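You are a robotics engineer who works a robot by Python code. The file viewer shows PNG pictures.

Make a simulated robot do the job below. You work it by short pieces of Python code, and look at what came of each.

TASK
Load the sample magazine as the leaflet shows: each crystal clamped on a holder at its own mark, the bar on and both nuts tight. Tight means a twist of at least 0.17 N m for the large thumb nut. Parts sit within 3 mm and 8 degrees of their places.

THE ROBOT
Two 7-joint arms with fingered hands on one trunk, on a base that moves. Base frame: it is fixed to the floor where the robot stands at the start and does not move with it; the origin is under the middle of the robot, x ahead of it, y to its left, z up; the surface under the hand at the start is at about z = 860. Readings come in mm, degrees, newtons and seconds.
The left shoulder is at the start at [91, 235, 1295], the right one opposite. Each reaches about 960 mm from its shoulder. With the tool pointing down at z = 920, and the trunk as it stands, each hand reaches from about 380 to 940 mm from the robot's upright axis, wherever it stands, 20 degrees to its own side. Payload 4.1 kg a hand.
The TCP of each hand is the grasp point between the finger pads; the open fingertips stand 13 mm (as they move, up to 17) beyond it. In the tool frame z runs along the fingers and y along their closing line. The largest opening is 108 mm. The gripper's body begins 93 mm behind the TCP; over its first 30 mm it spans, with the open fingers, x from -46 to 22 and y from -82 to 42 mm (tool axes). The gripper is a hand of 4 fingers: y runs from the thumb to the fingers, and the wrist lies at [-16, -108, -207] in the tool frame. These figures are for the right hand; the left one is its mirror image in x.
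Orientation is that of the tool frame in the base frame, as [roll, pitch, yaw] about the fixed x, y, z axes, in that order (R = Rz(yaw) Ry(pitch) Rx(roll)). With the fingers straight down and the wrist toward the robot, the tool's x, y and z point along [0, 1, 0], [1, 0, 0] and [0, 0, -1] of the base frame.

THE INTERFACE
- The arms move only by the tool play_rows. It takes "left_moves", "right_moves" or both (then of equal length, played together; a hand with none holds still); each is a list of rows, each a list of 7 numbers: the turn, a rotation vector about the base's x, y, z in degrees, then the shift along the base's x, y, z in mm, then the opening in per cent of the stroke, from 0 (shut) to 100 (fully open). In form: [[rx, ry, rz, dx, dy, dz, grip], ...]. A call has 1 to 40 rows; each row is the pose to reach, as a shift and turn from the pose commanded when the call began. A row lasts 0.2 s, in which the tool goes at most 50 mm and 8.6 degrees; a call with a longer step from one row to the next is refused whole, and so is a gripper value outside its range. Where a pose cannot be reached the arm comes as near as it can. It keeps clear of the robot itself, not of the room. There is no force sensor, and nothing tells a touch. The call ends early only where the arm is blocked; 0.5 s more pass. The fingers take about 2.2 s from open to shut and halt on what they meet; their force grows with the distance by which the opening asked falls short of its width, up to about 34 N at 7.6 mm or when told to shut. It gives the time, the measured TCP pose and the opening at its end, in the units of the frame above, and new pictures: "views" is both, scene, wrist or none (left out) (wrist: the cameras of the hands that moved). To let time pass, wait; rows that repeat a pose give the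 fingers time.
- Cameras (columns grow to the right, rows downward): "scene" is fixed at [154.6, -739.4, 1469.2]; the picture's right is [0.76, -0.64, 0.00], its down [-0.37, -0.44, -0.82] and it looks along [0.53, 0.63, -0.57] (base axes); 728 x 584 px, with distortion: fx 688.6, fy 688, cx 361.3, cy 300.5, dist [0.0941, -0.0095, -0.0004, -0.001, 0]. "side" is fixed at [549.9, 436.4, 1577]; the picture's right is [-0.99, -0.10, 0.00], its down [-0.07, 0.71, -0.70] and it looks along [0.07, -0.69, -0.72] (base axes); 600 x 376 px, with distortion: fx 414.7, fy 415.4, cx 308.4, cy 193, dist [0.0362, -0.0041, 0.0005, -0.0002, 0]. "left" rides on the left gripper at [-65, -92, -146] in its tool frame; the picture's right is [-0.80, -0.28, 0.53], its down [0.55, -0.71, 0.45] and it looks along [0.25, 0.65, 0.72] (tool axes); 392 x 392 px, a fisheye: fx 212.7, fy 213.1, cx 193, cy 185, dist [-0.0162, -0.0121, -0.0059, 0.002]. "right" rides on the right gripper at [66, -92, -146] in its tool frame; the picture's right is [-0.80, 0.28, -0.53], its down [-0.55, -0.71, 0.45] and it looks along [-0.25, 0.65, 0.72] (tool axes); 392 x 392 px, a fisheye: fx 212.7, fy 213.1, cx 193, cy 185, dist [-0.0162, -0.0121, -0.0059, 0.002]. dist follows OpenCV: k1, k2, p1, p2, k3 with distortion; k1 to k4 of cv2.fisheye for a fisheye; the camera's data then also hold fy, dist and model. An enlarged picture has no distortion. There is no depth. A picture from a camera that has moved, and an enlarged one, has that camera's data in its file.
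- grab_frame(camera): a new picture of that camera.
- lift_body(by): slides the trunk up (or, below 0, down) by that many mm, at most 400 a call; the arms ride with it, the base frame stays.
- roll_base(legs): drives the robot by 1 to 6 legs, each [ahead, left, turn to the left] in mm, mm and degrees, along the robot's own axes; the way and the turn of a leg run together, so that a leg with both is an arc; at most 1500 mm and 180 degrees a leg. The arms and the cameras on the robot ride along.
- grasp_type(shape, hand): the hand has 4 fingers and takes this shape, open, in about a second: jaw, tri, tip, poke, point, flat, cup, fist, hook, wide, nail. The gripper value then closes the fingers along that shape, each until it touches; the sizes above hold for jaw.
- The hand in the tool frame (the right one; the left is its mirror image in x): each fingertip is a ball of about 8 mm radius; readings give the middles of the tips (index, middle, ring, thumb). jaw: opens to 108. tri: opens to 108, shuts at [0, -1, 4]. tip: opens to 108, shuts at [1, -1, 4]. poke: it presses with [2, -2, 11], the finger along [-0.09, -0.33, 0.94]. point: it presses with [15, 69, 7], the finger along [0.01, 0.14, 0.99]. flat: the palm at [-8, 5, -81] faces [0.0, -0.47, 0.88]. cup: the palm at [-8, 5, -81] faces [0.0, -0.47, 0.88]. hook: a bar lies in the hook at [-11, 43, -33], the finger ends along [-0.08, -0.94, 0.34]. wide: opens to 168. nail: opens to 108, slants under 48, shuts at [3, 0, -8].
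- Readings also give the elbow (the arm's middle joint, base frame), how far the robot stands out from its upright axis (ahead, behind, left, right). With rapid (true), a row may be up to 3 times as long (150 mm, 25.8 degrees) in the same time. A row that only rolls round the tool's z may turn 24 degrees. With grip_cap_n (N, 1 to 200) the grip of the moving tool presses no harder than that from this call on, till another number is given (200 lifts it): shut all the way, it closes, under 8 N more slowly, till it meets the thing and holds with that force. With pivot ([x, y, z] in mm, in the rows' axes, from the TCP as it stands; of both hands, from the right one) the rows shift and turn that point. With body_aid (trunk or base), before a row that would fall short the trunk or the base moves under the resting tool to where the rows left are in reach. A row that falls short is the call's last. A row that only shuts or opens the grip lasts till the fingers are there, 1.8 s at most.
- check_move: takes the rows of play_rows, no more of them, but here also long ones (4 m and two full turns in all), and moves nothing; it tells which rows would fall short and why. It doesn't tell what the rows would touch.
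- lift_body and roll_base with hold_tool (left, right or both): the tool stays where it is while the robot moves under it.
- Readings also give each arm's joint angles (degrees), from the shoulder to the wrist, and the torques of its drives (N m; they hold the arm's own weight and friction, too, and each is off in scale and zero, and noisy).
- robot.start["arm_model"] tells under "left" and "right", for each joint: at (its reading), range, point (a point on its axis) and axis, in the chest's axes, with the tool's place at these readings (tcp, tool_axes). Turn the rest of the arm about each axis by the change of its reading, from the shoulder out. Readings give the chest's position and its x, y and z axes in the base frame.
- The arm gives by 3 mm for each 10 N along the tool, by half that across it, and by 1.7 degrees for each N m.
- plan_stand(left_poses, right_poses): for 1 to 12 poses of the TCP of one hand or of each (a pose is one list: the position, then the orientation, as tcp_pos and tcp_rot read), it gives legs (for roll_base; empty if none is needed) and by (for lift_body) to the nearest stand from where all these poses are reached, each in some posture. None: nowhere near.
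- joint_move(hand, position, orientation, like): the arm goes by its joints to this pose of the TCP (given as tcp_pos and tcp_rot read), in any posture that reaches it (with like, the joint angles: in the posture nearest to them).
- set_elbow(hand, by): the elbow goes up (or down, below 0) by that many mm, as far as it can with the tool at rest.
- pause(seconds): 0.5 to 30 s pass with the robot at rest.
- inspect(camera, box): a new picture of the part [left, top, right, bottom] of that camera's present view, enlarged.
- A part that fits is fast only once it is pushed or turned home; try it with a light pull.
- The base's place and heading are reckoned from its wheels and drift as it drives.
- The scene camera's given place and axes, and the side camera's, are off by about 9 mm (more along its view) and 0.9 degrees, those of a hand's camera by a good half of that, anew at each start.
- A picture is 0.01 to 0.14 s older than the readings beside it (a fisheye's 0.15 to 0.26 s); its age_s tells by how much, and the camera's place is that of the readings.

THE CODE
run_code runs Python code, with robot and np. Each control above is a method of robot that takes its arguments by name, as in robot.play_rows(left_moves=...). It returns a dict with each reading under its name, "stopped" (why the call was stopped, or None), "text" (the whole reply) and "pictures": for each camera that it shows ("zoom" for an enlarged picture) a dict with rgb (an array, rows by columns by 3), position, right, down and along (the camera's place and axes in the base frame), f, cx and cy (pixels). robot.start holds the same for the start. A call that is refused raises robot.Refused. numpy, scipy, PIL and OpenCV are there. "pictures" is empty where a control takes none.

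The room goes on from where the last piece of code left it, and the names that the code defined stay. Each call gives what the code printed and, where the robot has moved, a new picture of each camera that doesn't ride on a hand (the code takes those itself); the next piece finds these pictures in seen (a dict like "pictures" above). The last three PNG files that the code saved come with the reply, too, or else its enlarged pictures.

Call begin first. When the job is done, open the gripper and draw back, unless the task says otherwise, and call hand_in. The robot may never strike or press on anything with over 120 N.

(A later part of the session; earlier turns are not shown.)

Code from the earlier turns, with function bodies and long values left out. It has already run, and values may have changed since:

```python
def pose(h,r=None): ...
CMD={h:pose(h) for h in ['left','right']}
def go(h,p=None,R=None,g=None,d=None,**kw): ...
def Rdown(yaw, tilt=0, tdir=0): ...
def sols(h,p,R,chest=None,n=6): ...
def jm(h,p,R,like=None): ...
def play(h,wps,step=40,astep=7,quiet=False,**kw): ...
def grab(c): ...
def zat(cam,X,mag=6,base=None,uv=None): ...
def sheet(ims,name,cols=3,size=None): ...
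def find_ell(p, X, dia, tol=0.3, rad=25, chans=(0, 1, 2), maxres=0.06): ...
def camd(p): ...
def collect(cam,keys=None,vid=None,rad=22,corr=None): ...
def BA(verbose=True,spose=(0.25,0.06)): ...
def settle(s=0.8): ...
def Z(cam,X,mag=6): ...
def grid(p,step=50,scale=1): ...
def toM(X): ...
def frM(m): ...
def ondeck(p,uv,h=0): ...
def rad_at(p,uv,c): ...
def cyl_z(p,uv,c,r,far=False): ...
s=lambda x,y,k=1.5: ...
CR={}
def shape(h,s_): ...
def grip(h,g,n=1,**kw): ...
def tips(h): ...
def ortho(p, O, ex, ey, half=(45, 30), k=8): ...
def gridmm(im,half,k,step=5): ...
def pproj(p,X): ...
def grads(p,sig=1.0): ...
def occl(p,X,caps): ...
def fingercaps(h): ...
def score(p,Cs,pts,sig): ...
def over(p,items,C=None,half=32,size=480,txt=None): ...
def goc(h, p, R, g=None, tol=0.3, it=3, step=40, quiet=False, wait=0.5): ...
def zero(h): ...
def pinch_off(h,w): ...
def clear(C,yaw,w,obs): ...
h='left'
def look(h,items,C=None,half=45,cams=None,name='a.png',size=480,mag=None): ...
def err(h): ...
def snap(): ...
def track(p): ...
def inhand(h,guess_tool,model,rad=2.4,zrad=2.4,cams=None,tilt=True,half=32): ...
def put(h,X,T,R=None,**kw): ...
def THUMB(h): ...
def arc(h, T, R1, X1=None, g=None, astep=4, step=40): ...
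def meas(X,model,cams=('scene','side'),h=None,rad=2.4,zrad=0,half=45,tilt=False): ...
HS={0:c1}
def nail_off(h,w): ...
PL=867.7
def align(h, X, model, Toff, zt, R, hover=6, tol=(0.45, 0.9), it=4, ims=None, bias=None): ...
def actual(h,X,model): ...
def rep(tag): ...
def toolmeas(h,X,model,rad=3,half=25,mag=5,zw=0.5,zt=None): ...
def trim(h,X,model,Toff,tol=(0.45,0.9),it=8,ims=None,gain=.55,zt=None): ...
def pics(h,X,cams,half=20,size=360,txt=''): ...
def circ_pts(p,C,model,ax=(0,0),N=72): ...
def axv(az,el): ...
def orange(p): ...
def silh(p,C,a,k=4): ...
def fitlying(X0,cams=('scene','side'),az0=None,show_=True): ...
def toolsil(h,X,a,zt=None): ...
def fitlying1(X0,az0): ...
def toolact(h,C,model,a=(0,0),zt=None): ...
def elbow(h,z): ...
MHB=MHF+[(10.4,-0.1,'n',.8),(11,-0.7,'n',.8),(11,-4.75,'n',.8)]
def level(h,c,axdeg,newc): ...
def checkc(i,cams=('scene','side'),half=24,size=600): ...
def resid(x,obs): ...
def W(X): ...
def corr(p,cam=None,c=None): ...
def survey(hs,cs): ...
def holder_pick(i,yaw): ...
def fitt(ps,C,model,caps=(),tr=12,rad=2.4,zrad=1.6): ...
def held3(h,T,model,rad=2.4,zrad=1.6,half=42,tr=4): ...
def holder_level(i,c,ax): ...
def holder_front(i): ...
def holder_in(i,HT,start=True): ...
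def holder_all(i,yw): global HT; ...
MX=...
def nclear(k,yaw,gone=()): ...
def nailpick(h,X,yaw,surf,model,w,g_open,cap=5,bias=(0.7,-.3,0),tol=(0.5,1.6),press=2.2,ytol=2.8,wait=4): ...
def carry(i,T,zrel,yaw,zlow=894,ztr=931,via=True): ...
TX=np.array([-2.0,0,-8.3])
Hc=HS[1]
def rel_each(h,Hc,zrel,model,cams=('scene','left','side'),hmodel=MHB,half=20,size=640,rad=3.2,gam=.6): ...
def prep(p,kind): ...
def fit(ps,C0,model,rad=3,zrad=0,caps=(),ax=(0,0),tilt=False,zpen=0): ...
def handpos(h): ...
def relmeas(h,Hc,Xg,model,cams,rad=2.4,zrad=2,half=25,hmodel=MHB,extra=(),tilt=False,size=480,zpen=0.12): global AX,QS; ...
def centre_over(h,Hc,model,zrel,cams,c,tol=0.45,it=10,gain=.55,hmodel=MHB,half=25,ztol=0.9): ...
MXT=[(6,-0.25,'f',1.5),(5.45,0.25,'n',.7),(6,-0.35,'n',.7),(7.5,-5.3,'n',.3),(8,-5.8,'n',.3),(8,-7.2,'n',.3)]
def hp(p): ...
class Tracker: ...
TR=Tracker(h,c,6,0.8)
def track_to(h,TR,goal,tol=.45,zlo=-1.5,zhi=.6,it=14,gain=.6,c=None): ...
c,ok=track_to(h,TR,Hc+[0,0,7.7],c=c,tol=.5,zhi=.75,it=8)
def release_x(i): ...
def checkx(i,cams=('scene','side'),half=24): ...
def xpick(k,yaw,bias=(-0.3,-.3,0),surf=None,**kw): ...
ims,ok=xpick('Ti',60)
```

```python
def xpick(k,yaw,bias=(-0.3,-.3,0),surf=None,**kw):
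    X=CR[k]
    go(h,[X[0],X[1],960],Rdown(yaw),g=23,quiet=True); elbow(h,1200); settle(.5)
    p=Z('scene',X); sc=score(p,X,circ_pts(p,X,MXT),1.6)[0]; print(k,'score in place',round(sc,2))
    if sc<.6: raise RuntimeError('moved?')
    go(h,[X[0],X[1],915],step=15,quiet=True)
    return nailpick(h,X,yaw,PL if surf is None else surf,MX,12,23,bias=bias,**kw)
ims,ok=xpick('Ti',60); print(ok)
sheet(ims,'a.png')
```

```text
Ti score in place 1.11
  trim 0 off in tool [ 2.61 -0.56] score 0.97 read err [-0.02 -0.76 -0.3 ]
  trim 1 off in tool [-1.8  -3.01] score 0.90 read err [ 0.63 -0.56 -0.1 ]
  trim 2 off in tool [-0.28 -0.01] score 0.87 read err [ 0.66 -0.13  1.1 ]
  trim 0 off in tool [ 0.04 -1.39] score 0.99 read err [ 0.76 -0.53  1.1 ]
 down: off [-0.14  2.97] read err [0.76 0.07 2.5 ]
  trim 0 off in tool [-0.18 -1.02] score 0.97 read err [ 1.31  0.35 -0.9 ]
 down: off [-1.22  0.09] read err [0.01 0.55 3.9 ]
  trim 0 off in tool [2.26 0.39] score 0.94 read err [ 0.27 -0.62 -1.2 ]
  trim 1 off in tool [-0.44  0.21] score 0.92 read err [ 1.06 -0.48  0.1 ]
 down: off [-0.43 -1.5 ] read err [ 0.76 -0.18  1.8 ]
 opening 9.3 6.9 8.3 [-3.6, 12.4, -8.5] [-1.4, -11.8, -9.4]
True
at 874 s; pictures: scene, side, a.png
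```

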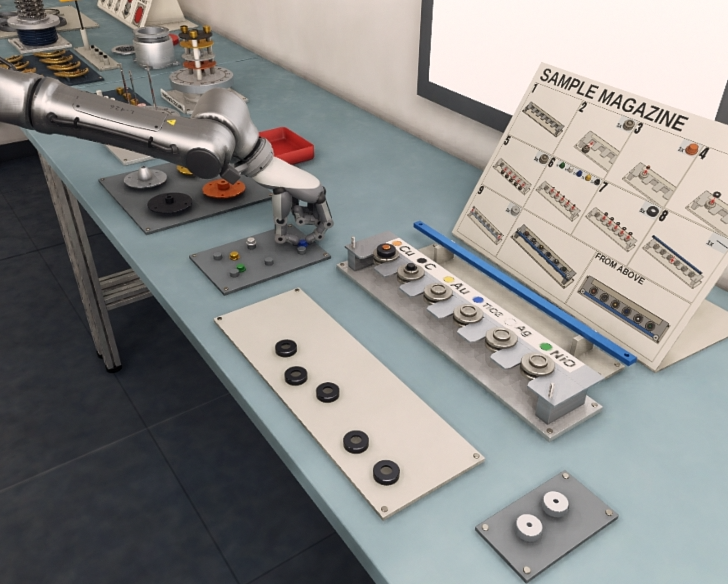

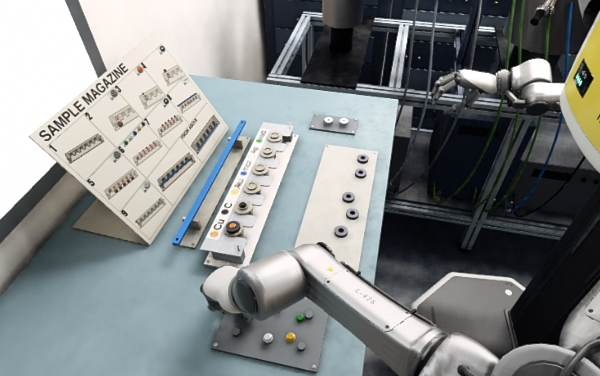

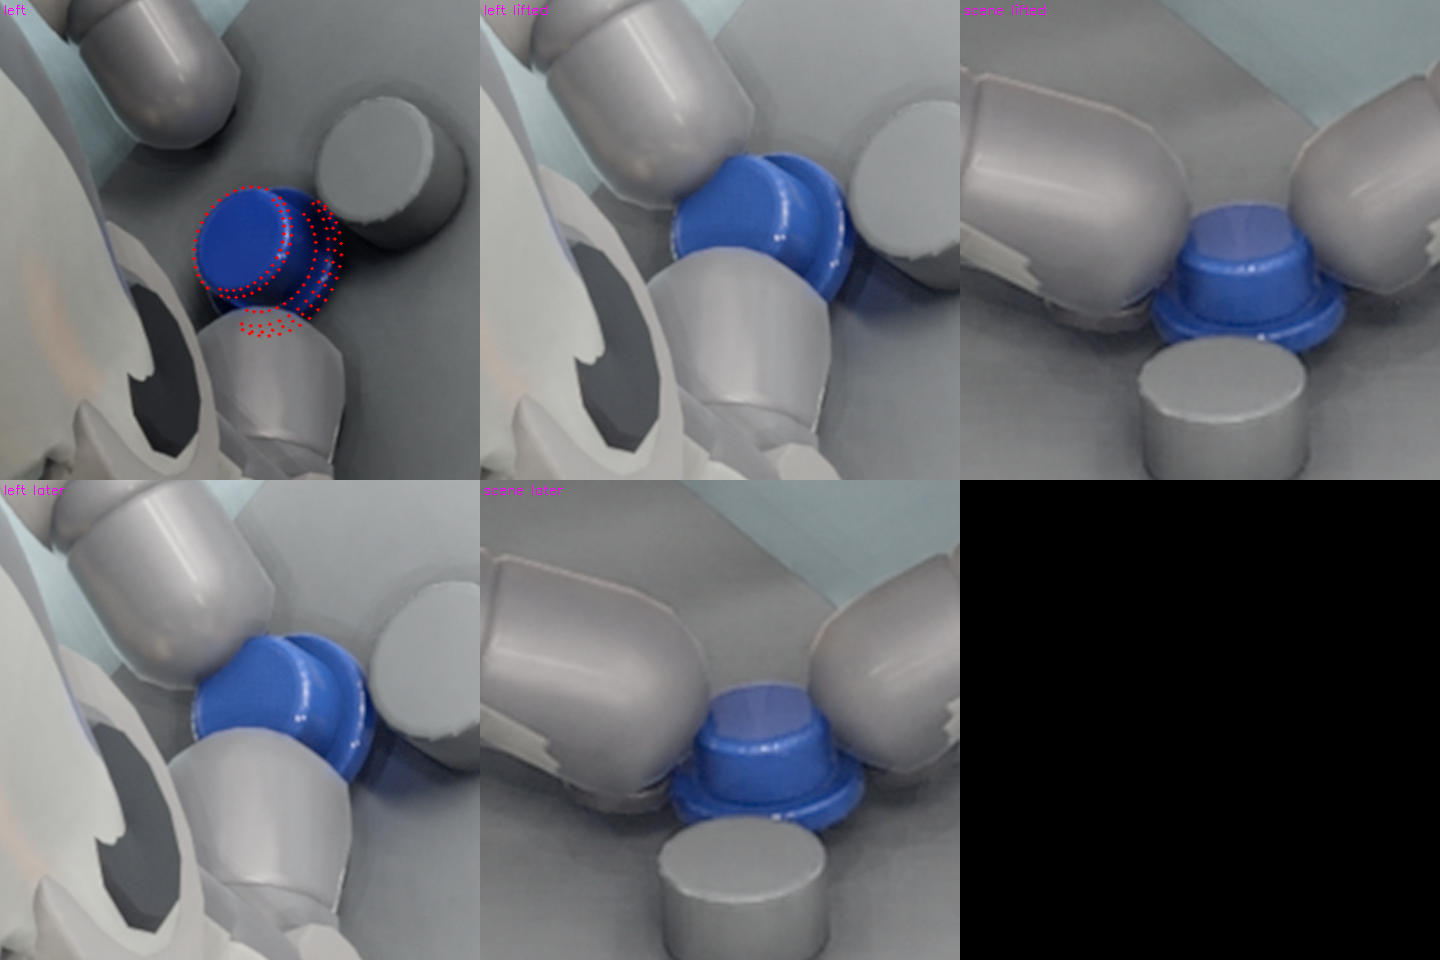

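```python
def inpinch(model,guess,kind='none',half=20):
    P,Q=pose(h); C=P+Q.apply(guess); caps=fingercaps(h); ps=[Z('scene',C),Z(h,C,6)]
    qs=[prep(p,kind) for p in ps]; best=None
    for a in (-16,-8,0,8,16):
        ax=np.radians(a)*CMD[h][1].apply([1,0,0])[:2]
        c,sc=fit(qs,C,model,rad=3.2,zrad=2.4,caps=caps,ax=ax,zpen=.01)
        if best is None or sc>best[1]: best=(c,sc,ax)
    c,sc,ax=fit(qs,best[0],model,rad=.4,zrad=.4,caps=caps,ax=best[2],tilt=True)
    print('in tool',Q.inv().apply(c-P),'tilt in tool',np.degrees(Q.inv().apply(np.r_[ax,0]))[:2],'score %.2f'%sc,'z',c[2])
    return [over(p,[(c,model,ax)],half=half) for p in ps]
sheet(inpinch(MX,[-2,0,-7.5]),'a.png')
```

```text
in tool [-4.29  0.32 -8.12] tilt in tool [ 2.8  -3.33] score 0.81 z 879.3046514517432
at 874 s; pictures: a.png
```

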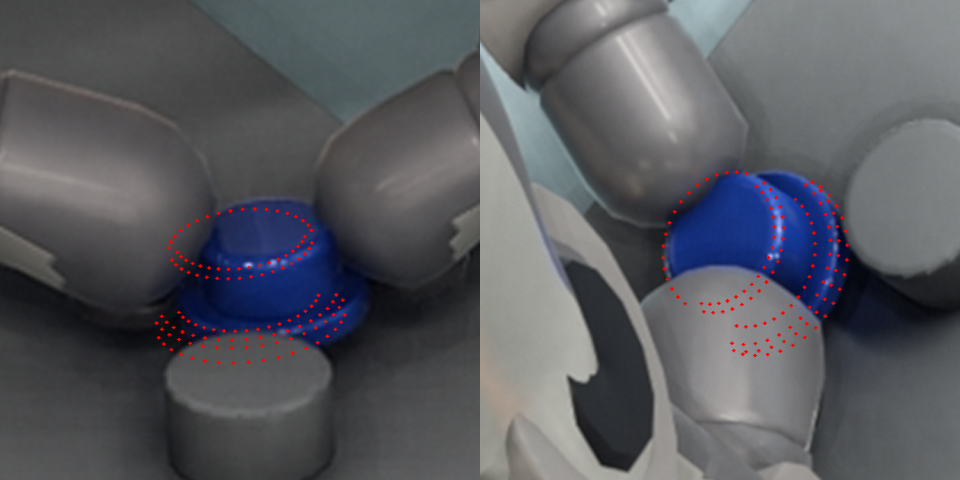

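```python
R=CMD[h][1]
go(h,d=R.apply([8,0,0]),step=3,quiet=True); go(h,np.r_[CMD[h][0][:2],PL-.5],step=1.2,quiet=True); settle(.5)
grip(h,13); settle(.5); grip(h,23); go(h,d=[0,0,14],step=4,quiet=True); go(h,d=[0,0,40],step=15,quiet=True); settle(.5)
X=CR['Ti']+R.apply([7,0,0]); X[2]=875.5
c,im=meas(X,MX,cams=['scene'],rad=4.8,half=20); CR['Ti']=c
print([(y,round(float(nclear('Ti',y,['C'])),1)) for y in range(30,111,10)])
sheet(im,'a.png')
```

```text
seen at [732.61  75.47 875.5 ] mag [-72.28 309.26 -29.7 ] score 0.99 
[(30, -0.4), (40, 5.3), (50, 7.1), (60, 7.4), (70, 7.7), (80, 5.6), (90, 3.3), (100, 0.3), (110, -3.0)]
at 882 s; pictures: scene, side, a.png
```

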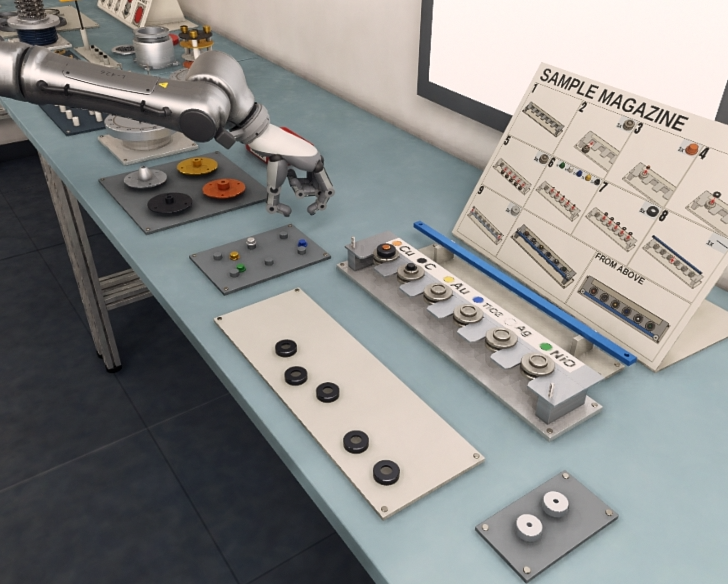

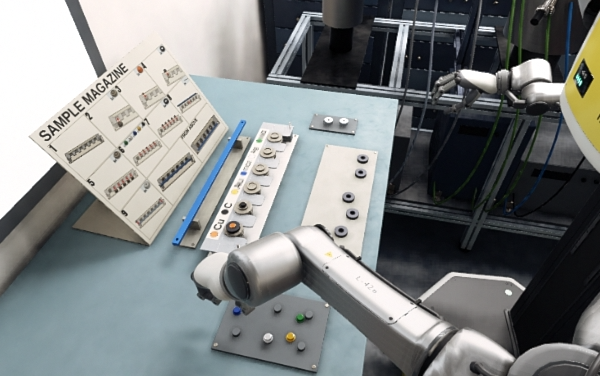

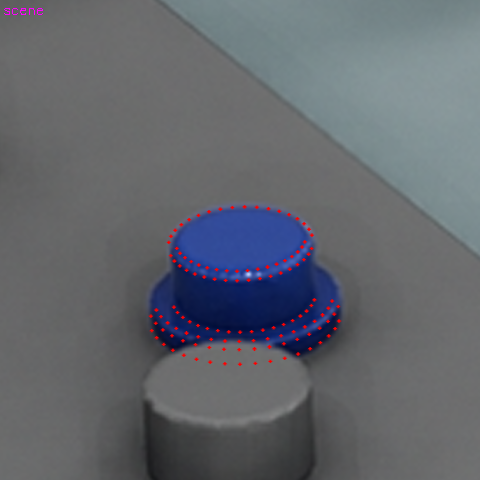

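```python
def nail_off(h,w):
    x=np.interp(w,[12,20,29,40],[-1.7,-1.2,-0.6,0.1]); return np.array([x if h=='left' else -x,0,-0.5])
def seat(model,guess,half=20):
    P,Q=pose(h); C=P+Q.apply(guess); p=Z(h,C,6); c,sc=fit([p],C,model,rad=4,caps=fingercaps(h)); T=Q.inv().apply(c-P)
    print(' sits in tool at',T,'score %.2f'%sc); return T,over(p,[(c,model)],half=half)
ims,ok=xpick('Ti',66); T,im=seat(MX,[-2,0,-8.3]); print(ok)
sheet(ims+[im],'a.png')
```

```text
Ti score in place 1.18
  trim 0 off in tool [ 3.33 -2.49] score 1.00 read err [ 0.   -2.52 -0.3 ]
  trim 1 off in tool [-0.95 -0.24] score 0.89 read err [ 0.61 -0.95 -1.2 ]
  trim 0 off in tool [-0.95  1.24] score 0.96 read err [ 0.41 -0.25 -0.5 ]
  trim 1 off in tool [-0.37  0.07] score 1.05 read err [-0.3   0.51 -1.2 ]
 down: off [-1.74 -2.42] read err [1.9  0.51 2.2 ]
  trim 0 off in tool [-1.31  0.27] score 1.03 read err [ 0.88  0.89 -2.1 ]
  trim 1 off in tool [-2.08 -1.11] score 0.94 read err [ 1.44  0.51 -0.4 ]
  trim 2 off in tool [ 1.7  -0.17] score 1.10 read err [ 0.46  0.4  -0.7 ]
  trim 3 off in tool [0.15 0.34] score 1.04 read err [ 1.87 -0.79  0.1 ]
 down: off [0.97 1.11] read err [ 1.07 -0.29  1.  ]
  trim 0 off in tool [-0.45  1.28] score 0.99 read err [-0.35  0.58 -1.2 ]
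 down: off [1.68 0.51] read err [ 1.05 -2.22  1.  ]
  trim 0 off in tool [-0.89 -1.31] score 0.96 read err [ 0.8  -0.42  0.5 ]
  trim 1 off in tool [1.08 0.04] score 0.97 read err [ 0.06 -1.17 -0.1 ]
  trim 2 off in tool [ 0.39 -0.8 ] score 1.12 read err [ 1.19 -1.5  -0.4 ]
 down: off [0.92 2.83] read err [ 2.09 -0.8   0.5 ]
not centred
 sits in tool at [-0.65  3.05 -8.29] score 0.94
False
at 905 s; pictures: scene, side, a.png
```

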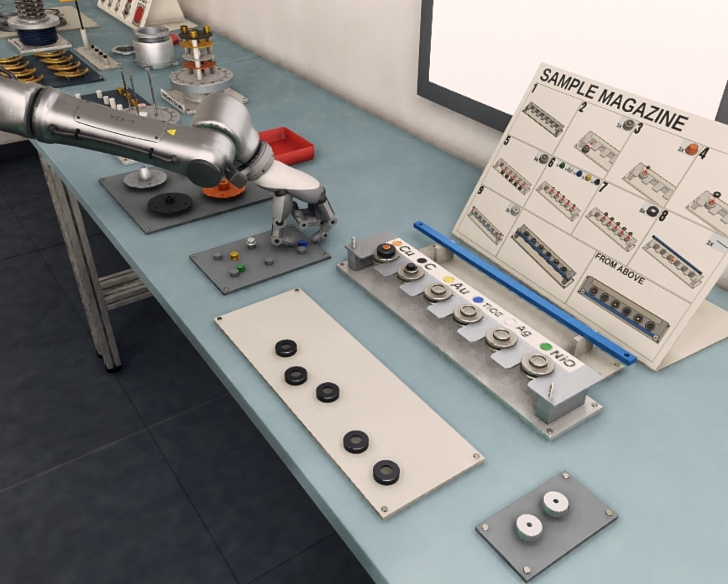

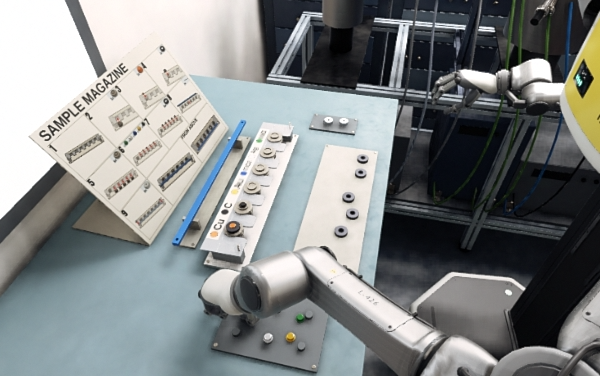

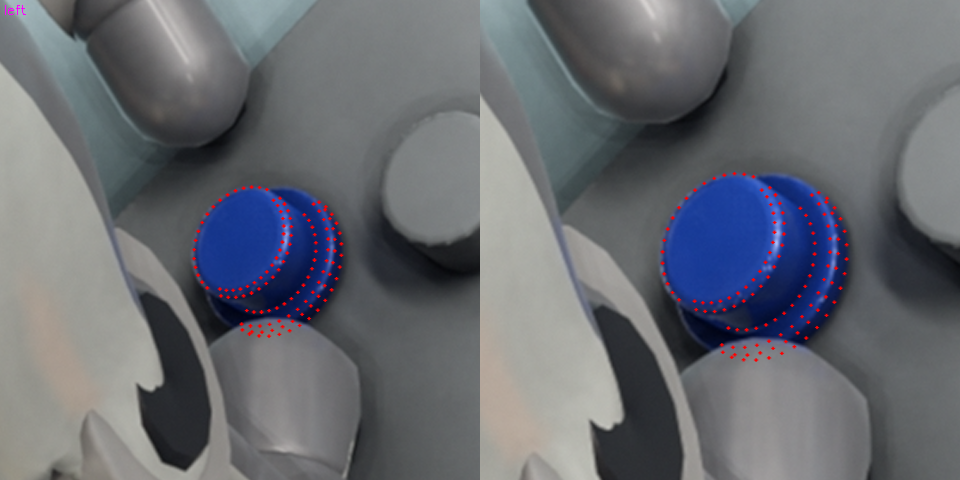

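```python
def shutlift(X,w=12,cap=5,press=2.2,wait=4):
    r=grip(h,0,grip_cap_n=cap); r=settle(.5); o0=r[h+'_opening']
    go(h,d=[0,0,press+5],step=8,quiet=True); r=settle(.6); o1=r[h+'_opening']
    ims=pics(h,X+[0,0,4],[h,'scene'],half=w/2+14,size=480,txt='lifted')
    r=settle(wait); o2=r[h+'_opening']; print(' opening',o0,o1,o2,r[h+'_fingertips'][0],r[h+'_fingertips'][3])
    return ims+pics(h,X+[0,0,4],[h,'scene'],half=w/2+14,size=480,txt='later')
go(h,d=[0,0,-.6],quiet=True)
ims=shutlift(CR['Ti']); T,im=seat(MX,[-2,0,-8.3])
sheet(ims+[im],'a.png')
```

```text
opening 9.5 9.6 9.1 [-3.7, 12.2, -7.7] [-0.6, -11.4, -8.7]
 sits in tool at [-2.32  2.3  -8.3 ] score 1.13
at 912 s; pictures: scene, side, a.png
```

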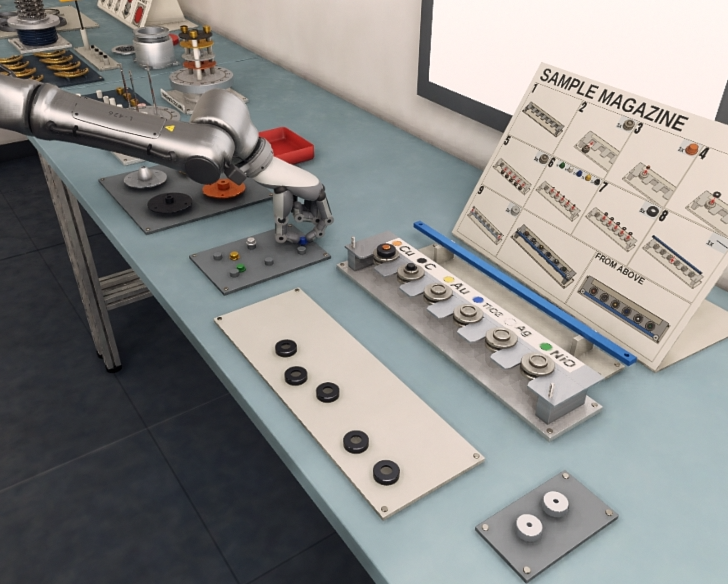

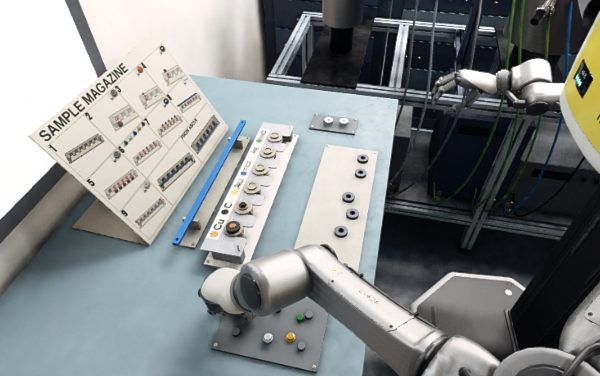

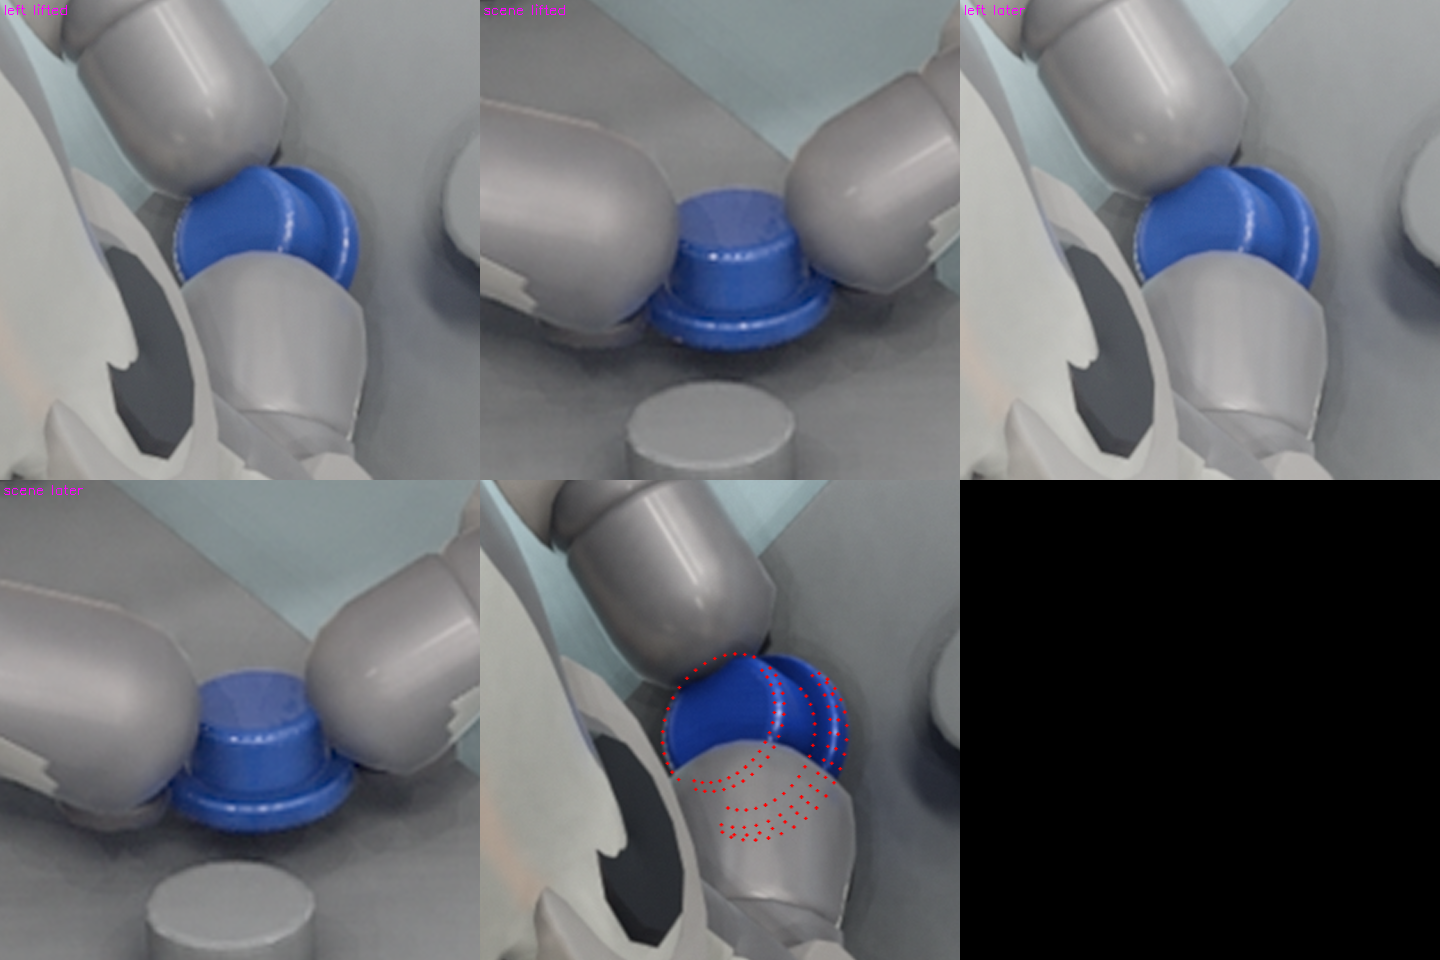

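```python
print(pose(h) if callable(pose) else pose)
i=3
carry(i,TX,12.5,68)
Hc=HS[i]
c,ims=relmeas(h,Hc,Hc+[0,0,12.5],MXT,['scene','left','side'],rad=3.6,zrad=1.6,half=20,zpen=.03)
print(c-Hc)
sheet(ims,'a.png')
```

```text
(array([731.7,  78.3, 872.5]), Rotation.from_matrix(array([[ 0.41,  0.91,  0.  ],
                            [ 0.91, -0.41, -0.  ],
                            [-0.  ,  0.  , -1.  ]])))
  rel [ 3.45 -1.86 11.6 ] guess [ 0.   0.  12.5] score 1.19 open 8.0 err [ 1.35 -2.12 -1.55] 
[ 3.45 -1.86 11.6 ]
at 922 s; pictures: scene, side, a.png
```

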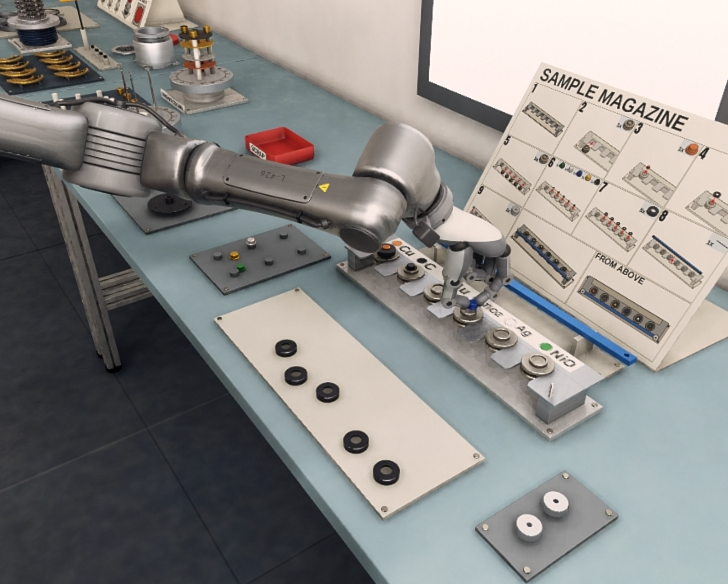

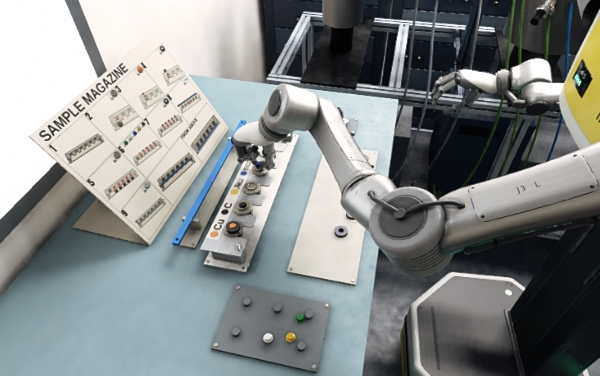

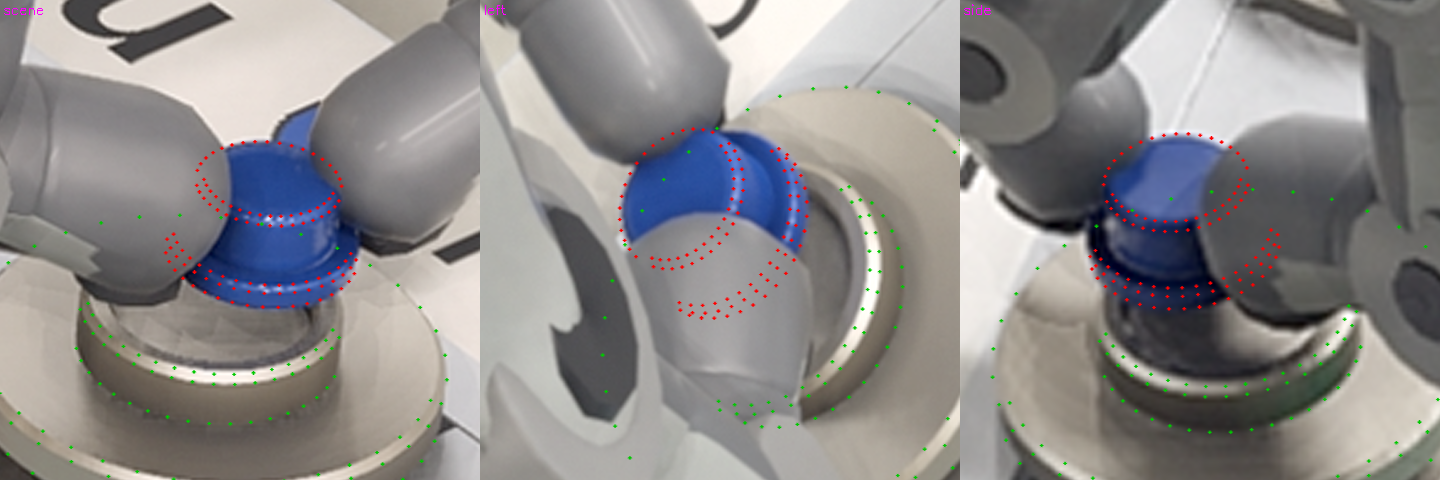

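```python
TR=Tracker(h,c,6,0.8)
c,ok=track_to(h,TR,Hc+[0,0,8.4],c=c)
print(ok,c-Hc)
c2,ims=relmeas(h,Hc,c,MXT,['scene','left','side'],rad=1.6,zrad=1.2,half=20,zpen=.03)
sheet(ims,'a.png')
```

```text
off [ 0.38 -0.56  1.63] ([0.92, 0.92], 0.06) err [-0.08 -0.84  0.51]
  off [ 0.25 -0.13  0.03] ([0.94, 0.93], 0.04) err [-0.15 -1.08 -1.51]
True [ 0.25 -0.13  8.43]
  rel [-0.06 -0.32  8.67] guess [ 0.25 -0.13  8.43] score 1.07 open 8.0 err [-0.15 -1.08 -1.51]
at 925 s; pictures: scene, side, a.png
```

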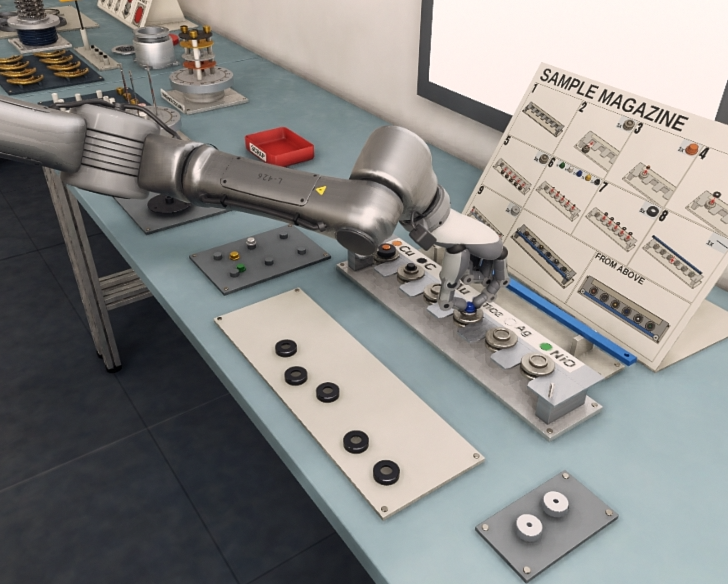

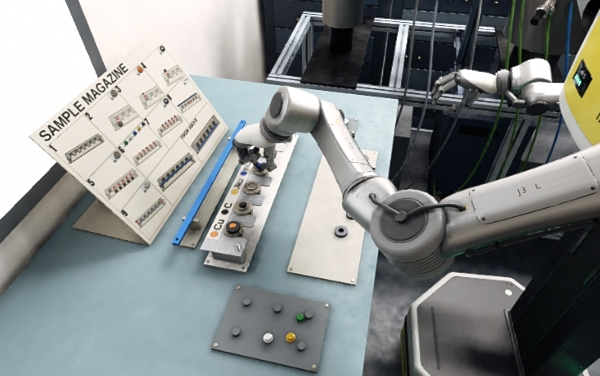

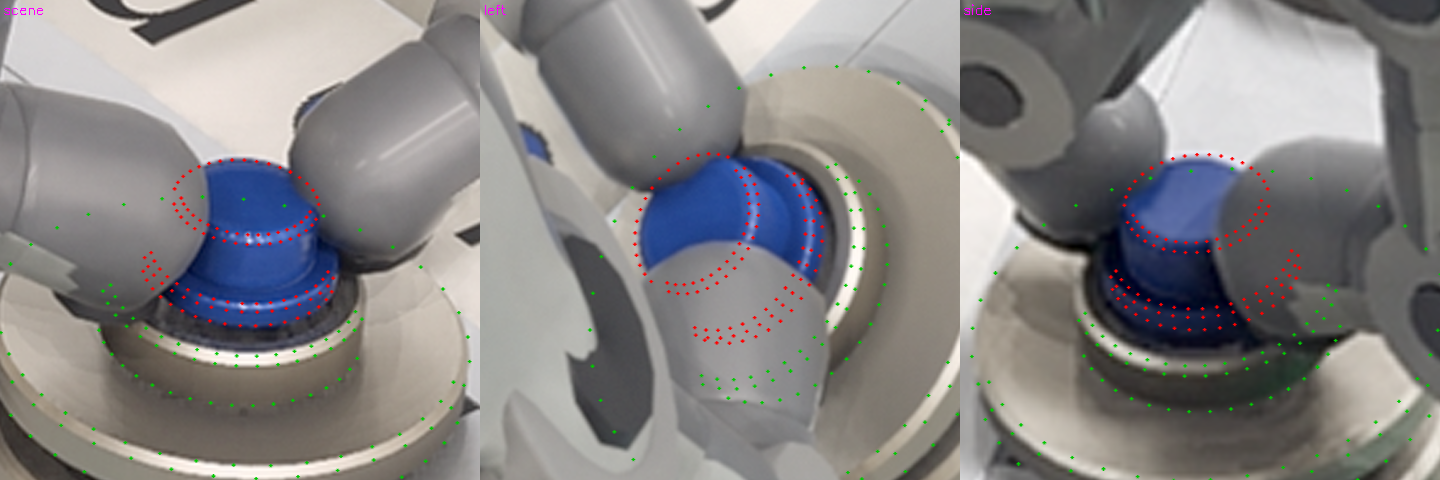

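```python
c,ok=track_to(h,TR,Hc+[0,0,7.7],c=c,tol=.5,zhi=.75)
print(ok,c-Hc)
if ok: sheet(release_x(i),'a.png')
```

```text
True [ 0.25 -0.13  8.43]
seen at [ 751.56 -268.65  915.18] mag [-14.45 -30.49   9.98] score 1.44 
crystal rel [-0.22 -0.17  5.5 ] 1.54
at 931 s; pictures: scene, side, a.png
```

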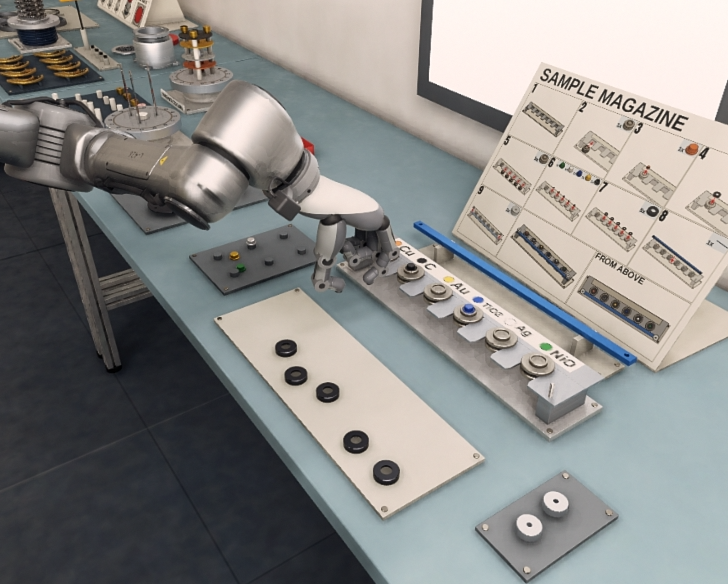

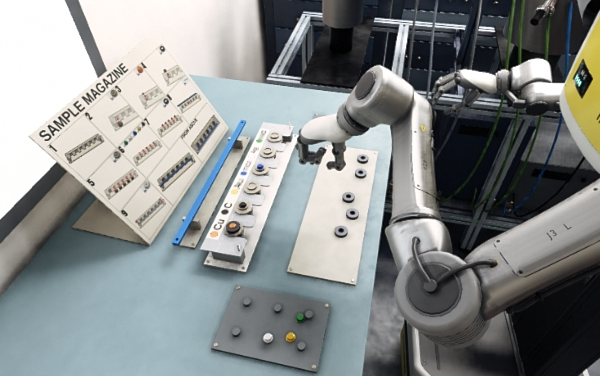

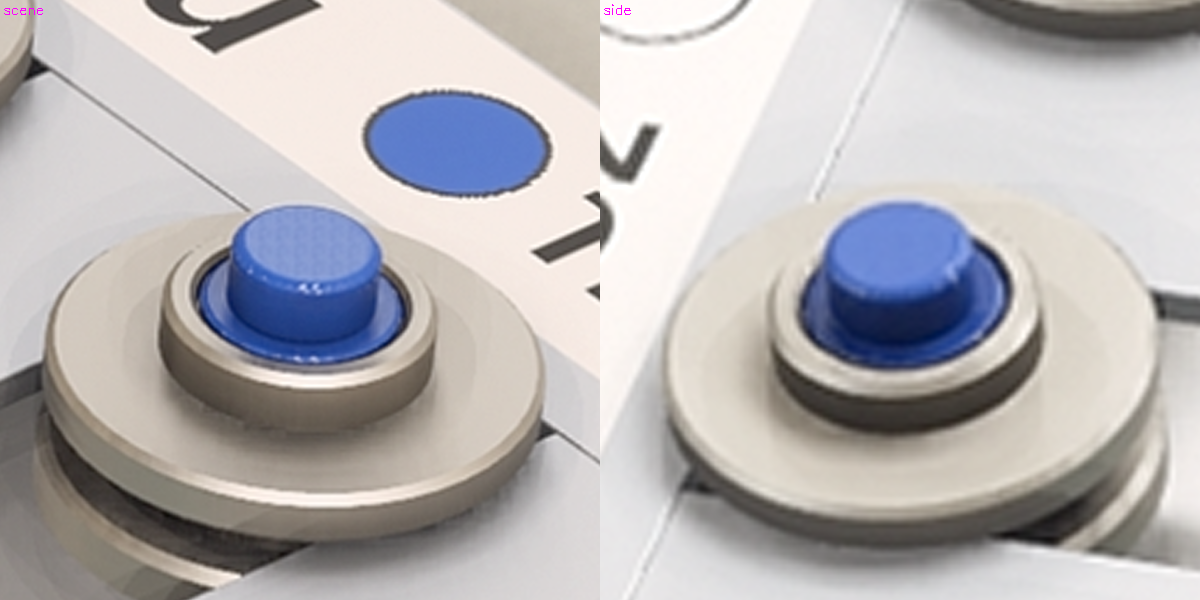

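```python
gone=('C','Ti')
for k in ['NiO','Au']:
    print(k,[(y,round(nclear(k,y,gone),1)) for y in range(-10,140,10)])
ims=[]
for k in ['NiO','Au','Ag']:
    c,im=meas(CR[k],MX,half=30,zrad=.8); ims+=im; print(k,c-CR[k])
sheet(ims,'a.png',cols=3)
```

```text
NiO [(-10, np.float64(-7.6)), (0, np.float64(-2.2)), (10, np.float64(3.2)), (20, np.float64(5.1)), (30, np.float64(5.0)), (40, np.float64(3.1)), (50, np.float64(1.2)), (60, np.float64(-0.9)), (70, np.float64(-3.0)), (80, np.float64(-5.3)), (90, np.float64(-7.8)), (100, np.float64(-10.6)), (110, np.float64(-13.3)), (120, np.float64(-13.1)), (130, np.float64(-10.5))]
Au [(-10, np.float64(-7.6)), (0, np.float64(-2.2)), (10, np.float64(2.8)), (20, np.float64(-0.8)), (30, np.float64(-4.7)), (40, np.float64(-9.0)), (50, np.float64(-13.5)), (60, np.float64(-12.0)), (70, np.float64(-7.6)), (80, np.float64(-3.4)), (90, np.float64(-7.7)), (100, np.float64(-14.6)), (110, np.float64(-11.4)), (120, np.float64(-4.5)), (130, np.float64(2.3))]
seen at [614.64  77.72 875.17] mag [-189.75  298.13  -30.03] score 0.87 
NiO [ 0.11 -0.45 -0.19]
seen at [626.57 114.98 875.6 ] mag [-182.12  336.5   -29.6 ] score 1.44 
Au [ 0.05  0.13 -0.07]
seen at [664.97 123.5  883.69] mag [-144.93  349.31  -21.51] score 1.48 
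Ag [-0.01  0.    0.01]
at 931 s; pictures: a.png
```

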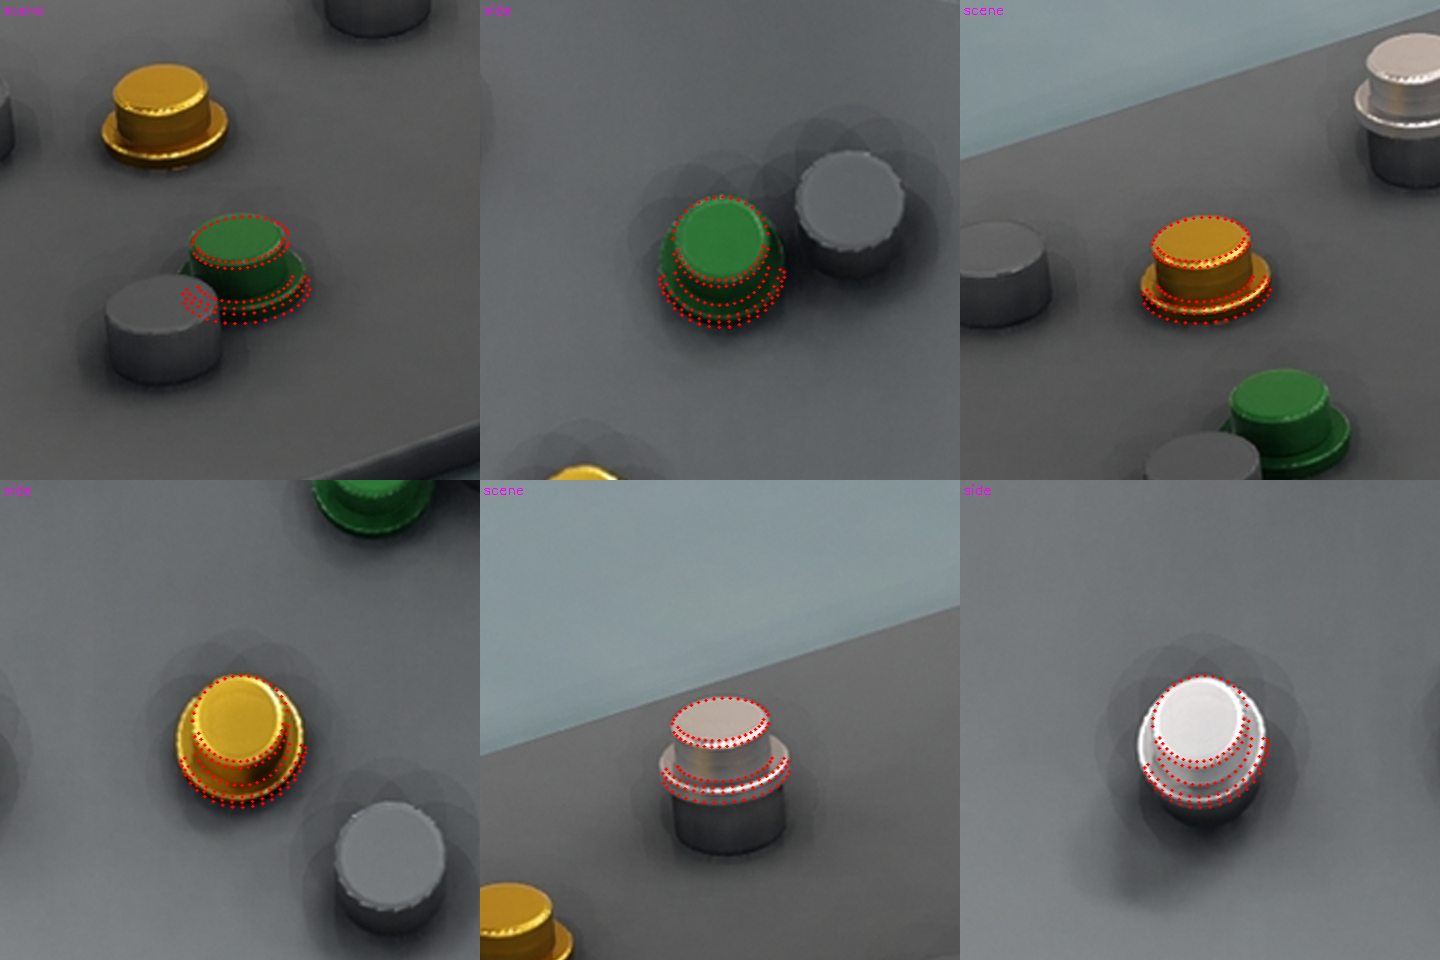

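```python
ims,ok=xpick('NiO',25)
print(ok)
T,im=seat(MX,[-2,0,-8.3]); sheet(ims+[im],'a.png',cols=3)
```

```text
elbow [282.2, 353.4, 1208.0] [38.2, 69.7, -44.9, 110.5, 90.2, -53.1, -25.5] None
NiO score in place 1.09
  trim 0 off in tool [-2.51  0.32] score 0.84 read err [0.23 1.61 0.7 ]
  trim 1 off in tool [-0.63 -0.82] score 0.83 read err [ 0.31 -0.05  0.1 ]
  trim 0 off in tool [ 1.64 -0.94] score 0.91 read err [ 0.11 -0.15  0.  ]
  trim 1 off in tool [-0.2   1.04] score 0.88 read err [-0.39  0.61 -0.3 ]
 down: off [-1.59  0.64] read err [0.51 0.61 1.6 ]
  trim 0 off in tool [-1.99 -2.51] score 0.80 read err [ 1.86 -0.22  0.  ]
  trim 1 off in tool [1.14 0.47] score 0.91 read err [ 0.14 -0.51  0.4 ]
  trim 2 off in tool [0.91 0.49] score 0.86 read err [-0.24 -0.54  0.2 ]
  trim 3 off in tool [-0.15  1.37] score 0.83 read err [ 0.29  0.69 -1.  ]
 down: off [-0.33 -2.87] read err [ 0.69 -1.51  2.6 ]
  trim 0 off in tool [0.21 1.86] score 0.81 read err [ 0.75 -1.44 -1.6 ]
  trim 1 off in tool [0.24 0.04] score 0.75 read err [ 1.01 -0.76 -0.9 ]
 down: off [ 0.11 -0.85] read err [ 1.31 -1.96  0.9 ]
 opening 9.8 8.2 8.2 [-3.5, 12.7, -8.4] [-2.7, -10.6, -7.6]
True
 sits in tool at [-2.64  1.64 -8.3 ] score 1.29
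at 961 s; pictures: scene, side, a.png
```

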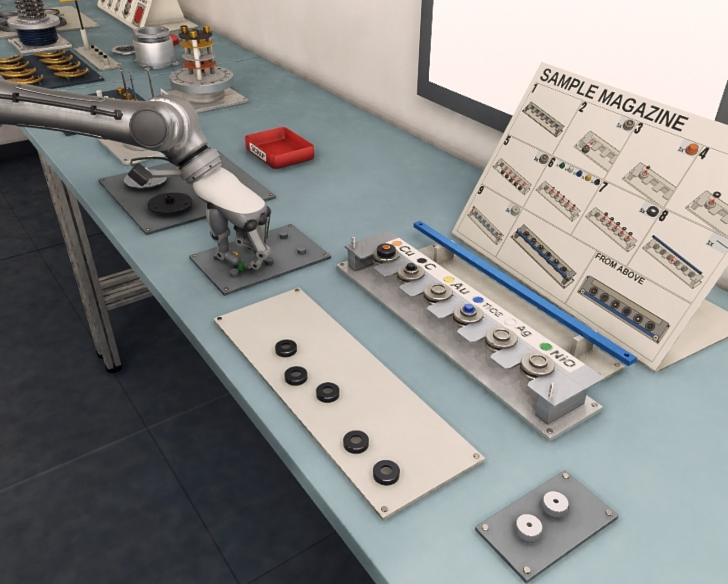

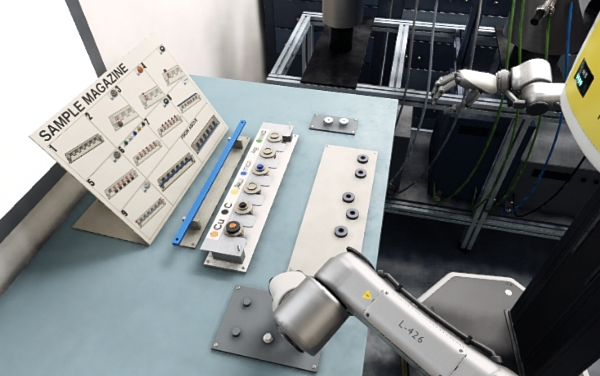

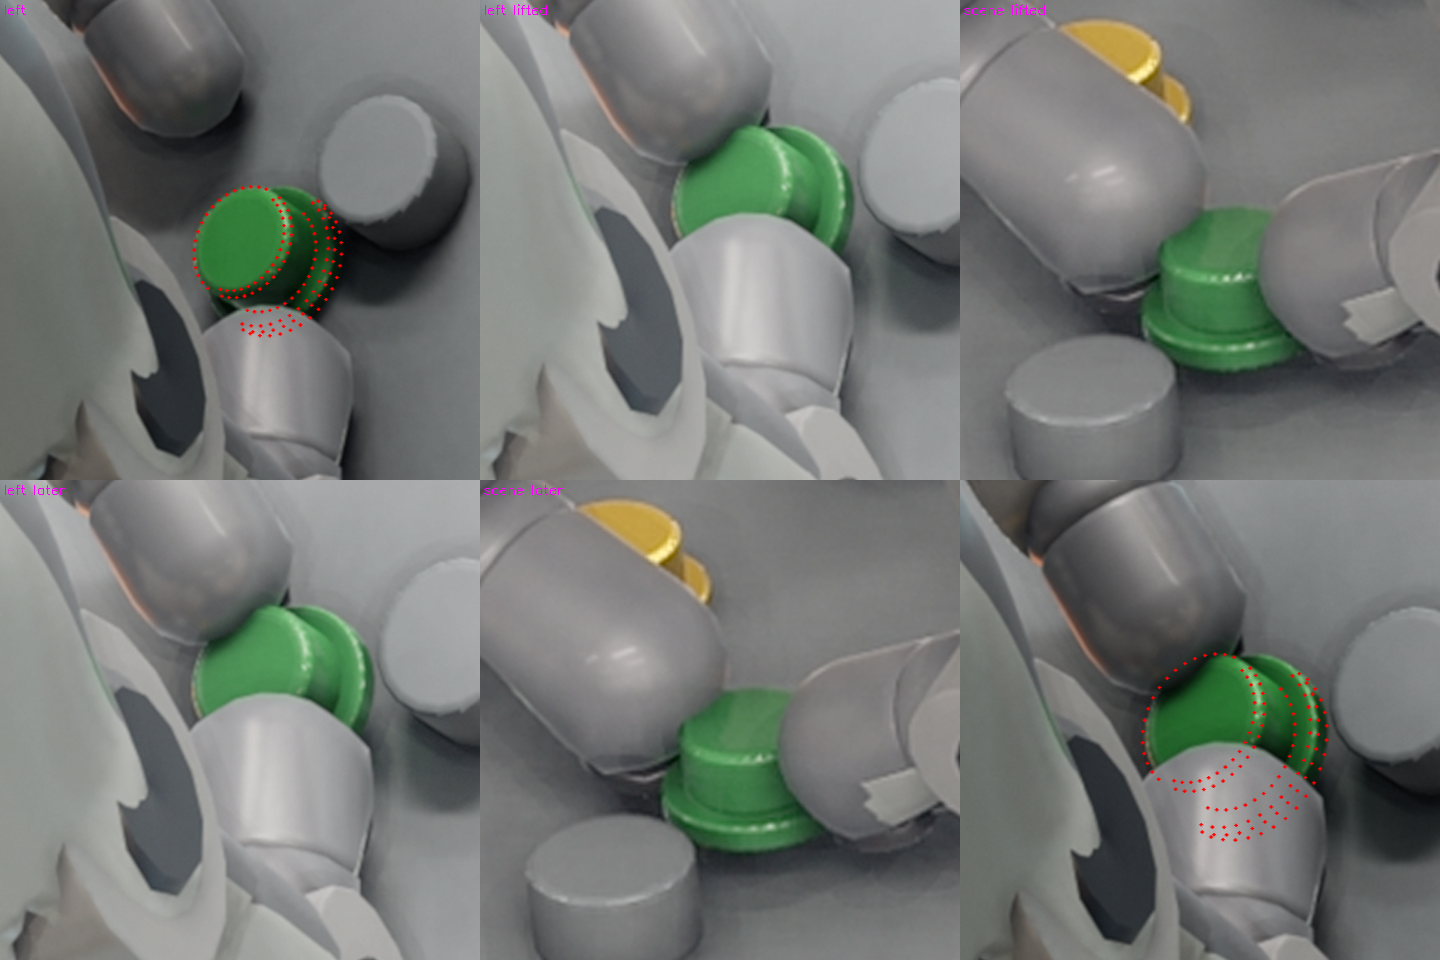

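```python
i=5
carry(i,TX,12.5,68)
Hc=HS[i]
c,ims=relmeas(h,Hc,Hc+[0,0,12.5],MXT,['scene','left','side'],rad=4,zrad=1.6,half=20,zpen=.03)
print(c-Hc)
sheet(ims,'a.png')
```

```text
rel [-3.86 -3.35 10.51] guess [ 0.   0.  12.5] score 0.41 open 0.0 err [ 1.2  -0.36 -0.59] 
[-3.86 -3.35 10.51]
at 973 s; pictures: scene, side, a.png
```

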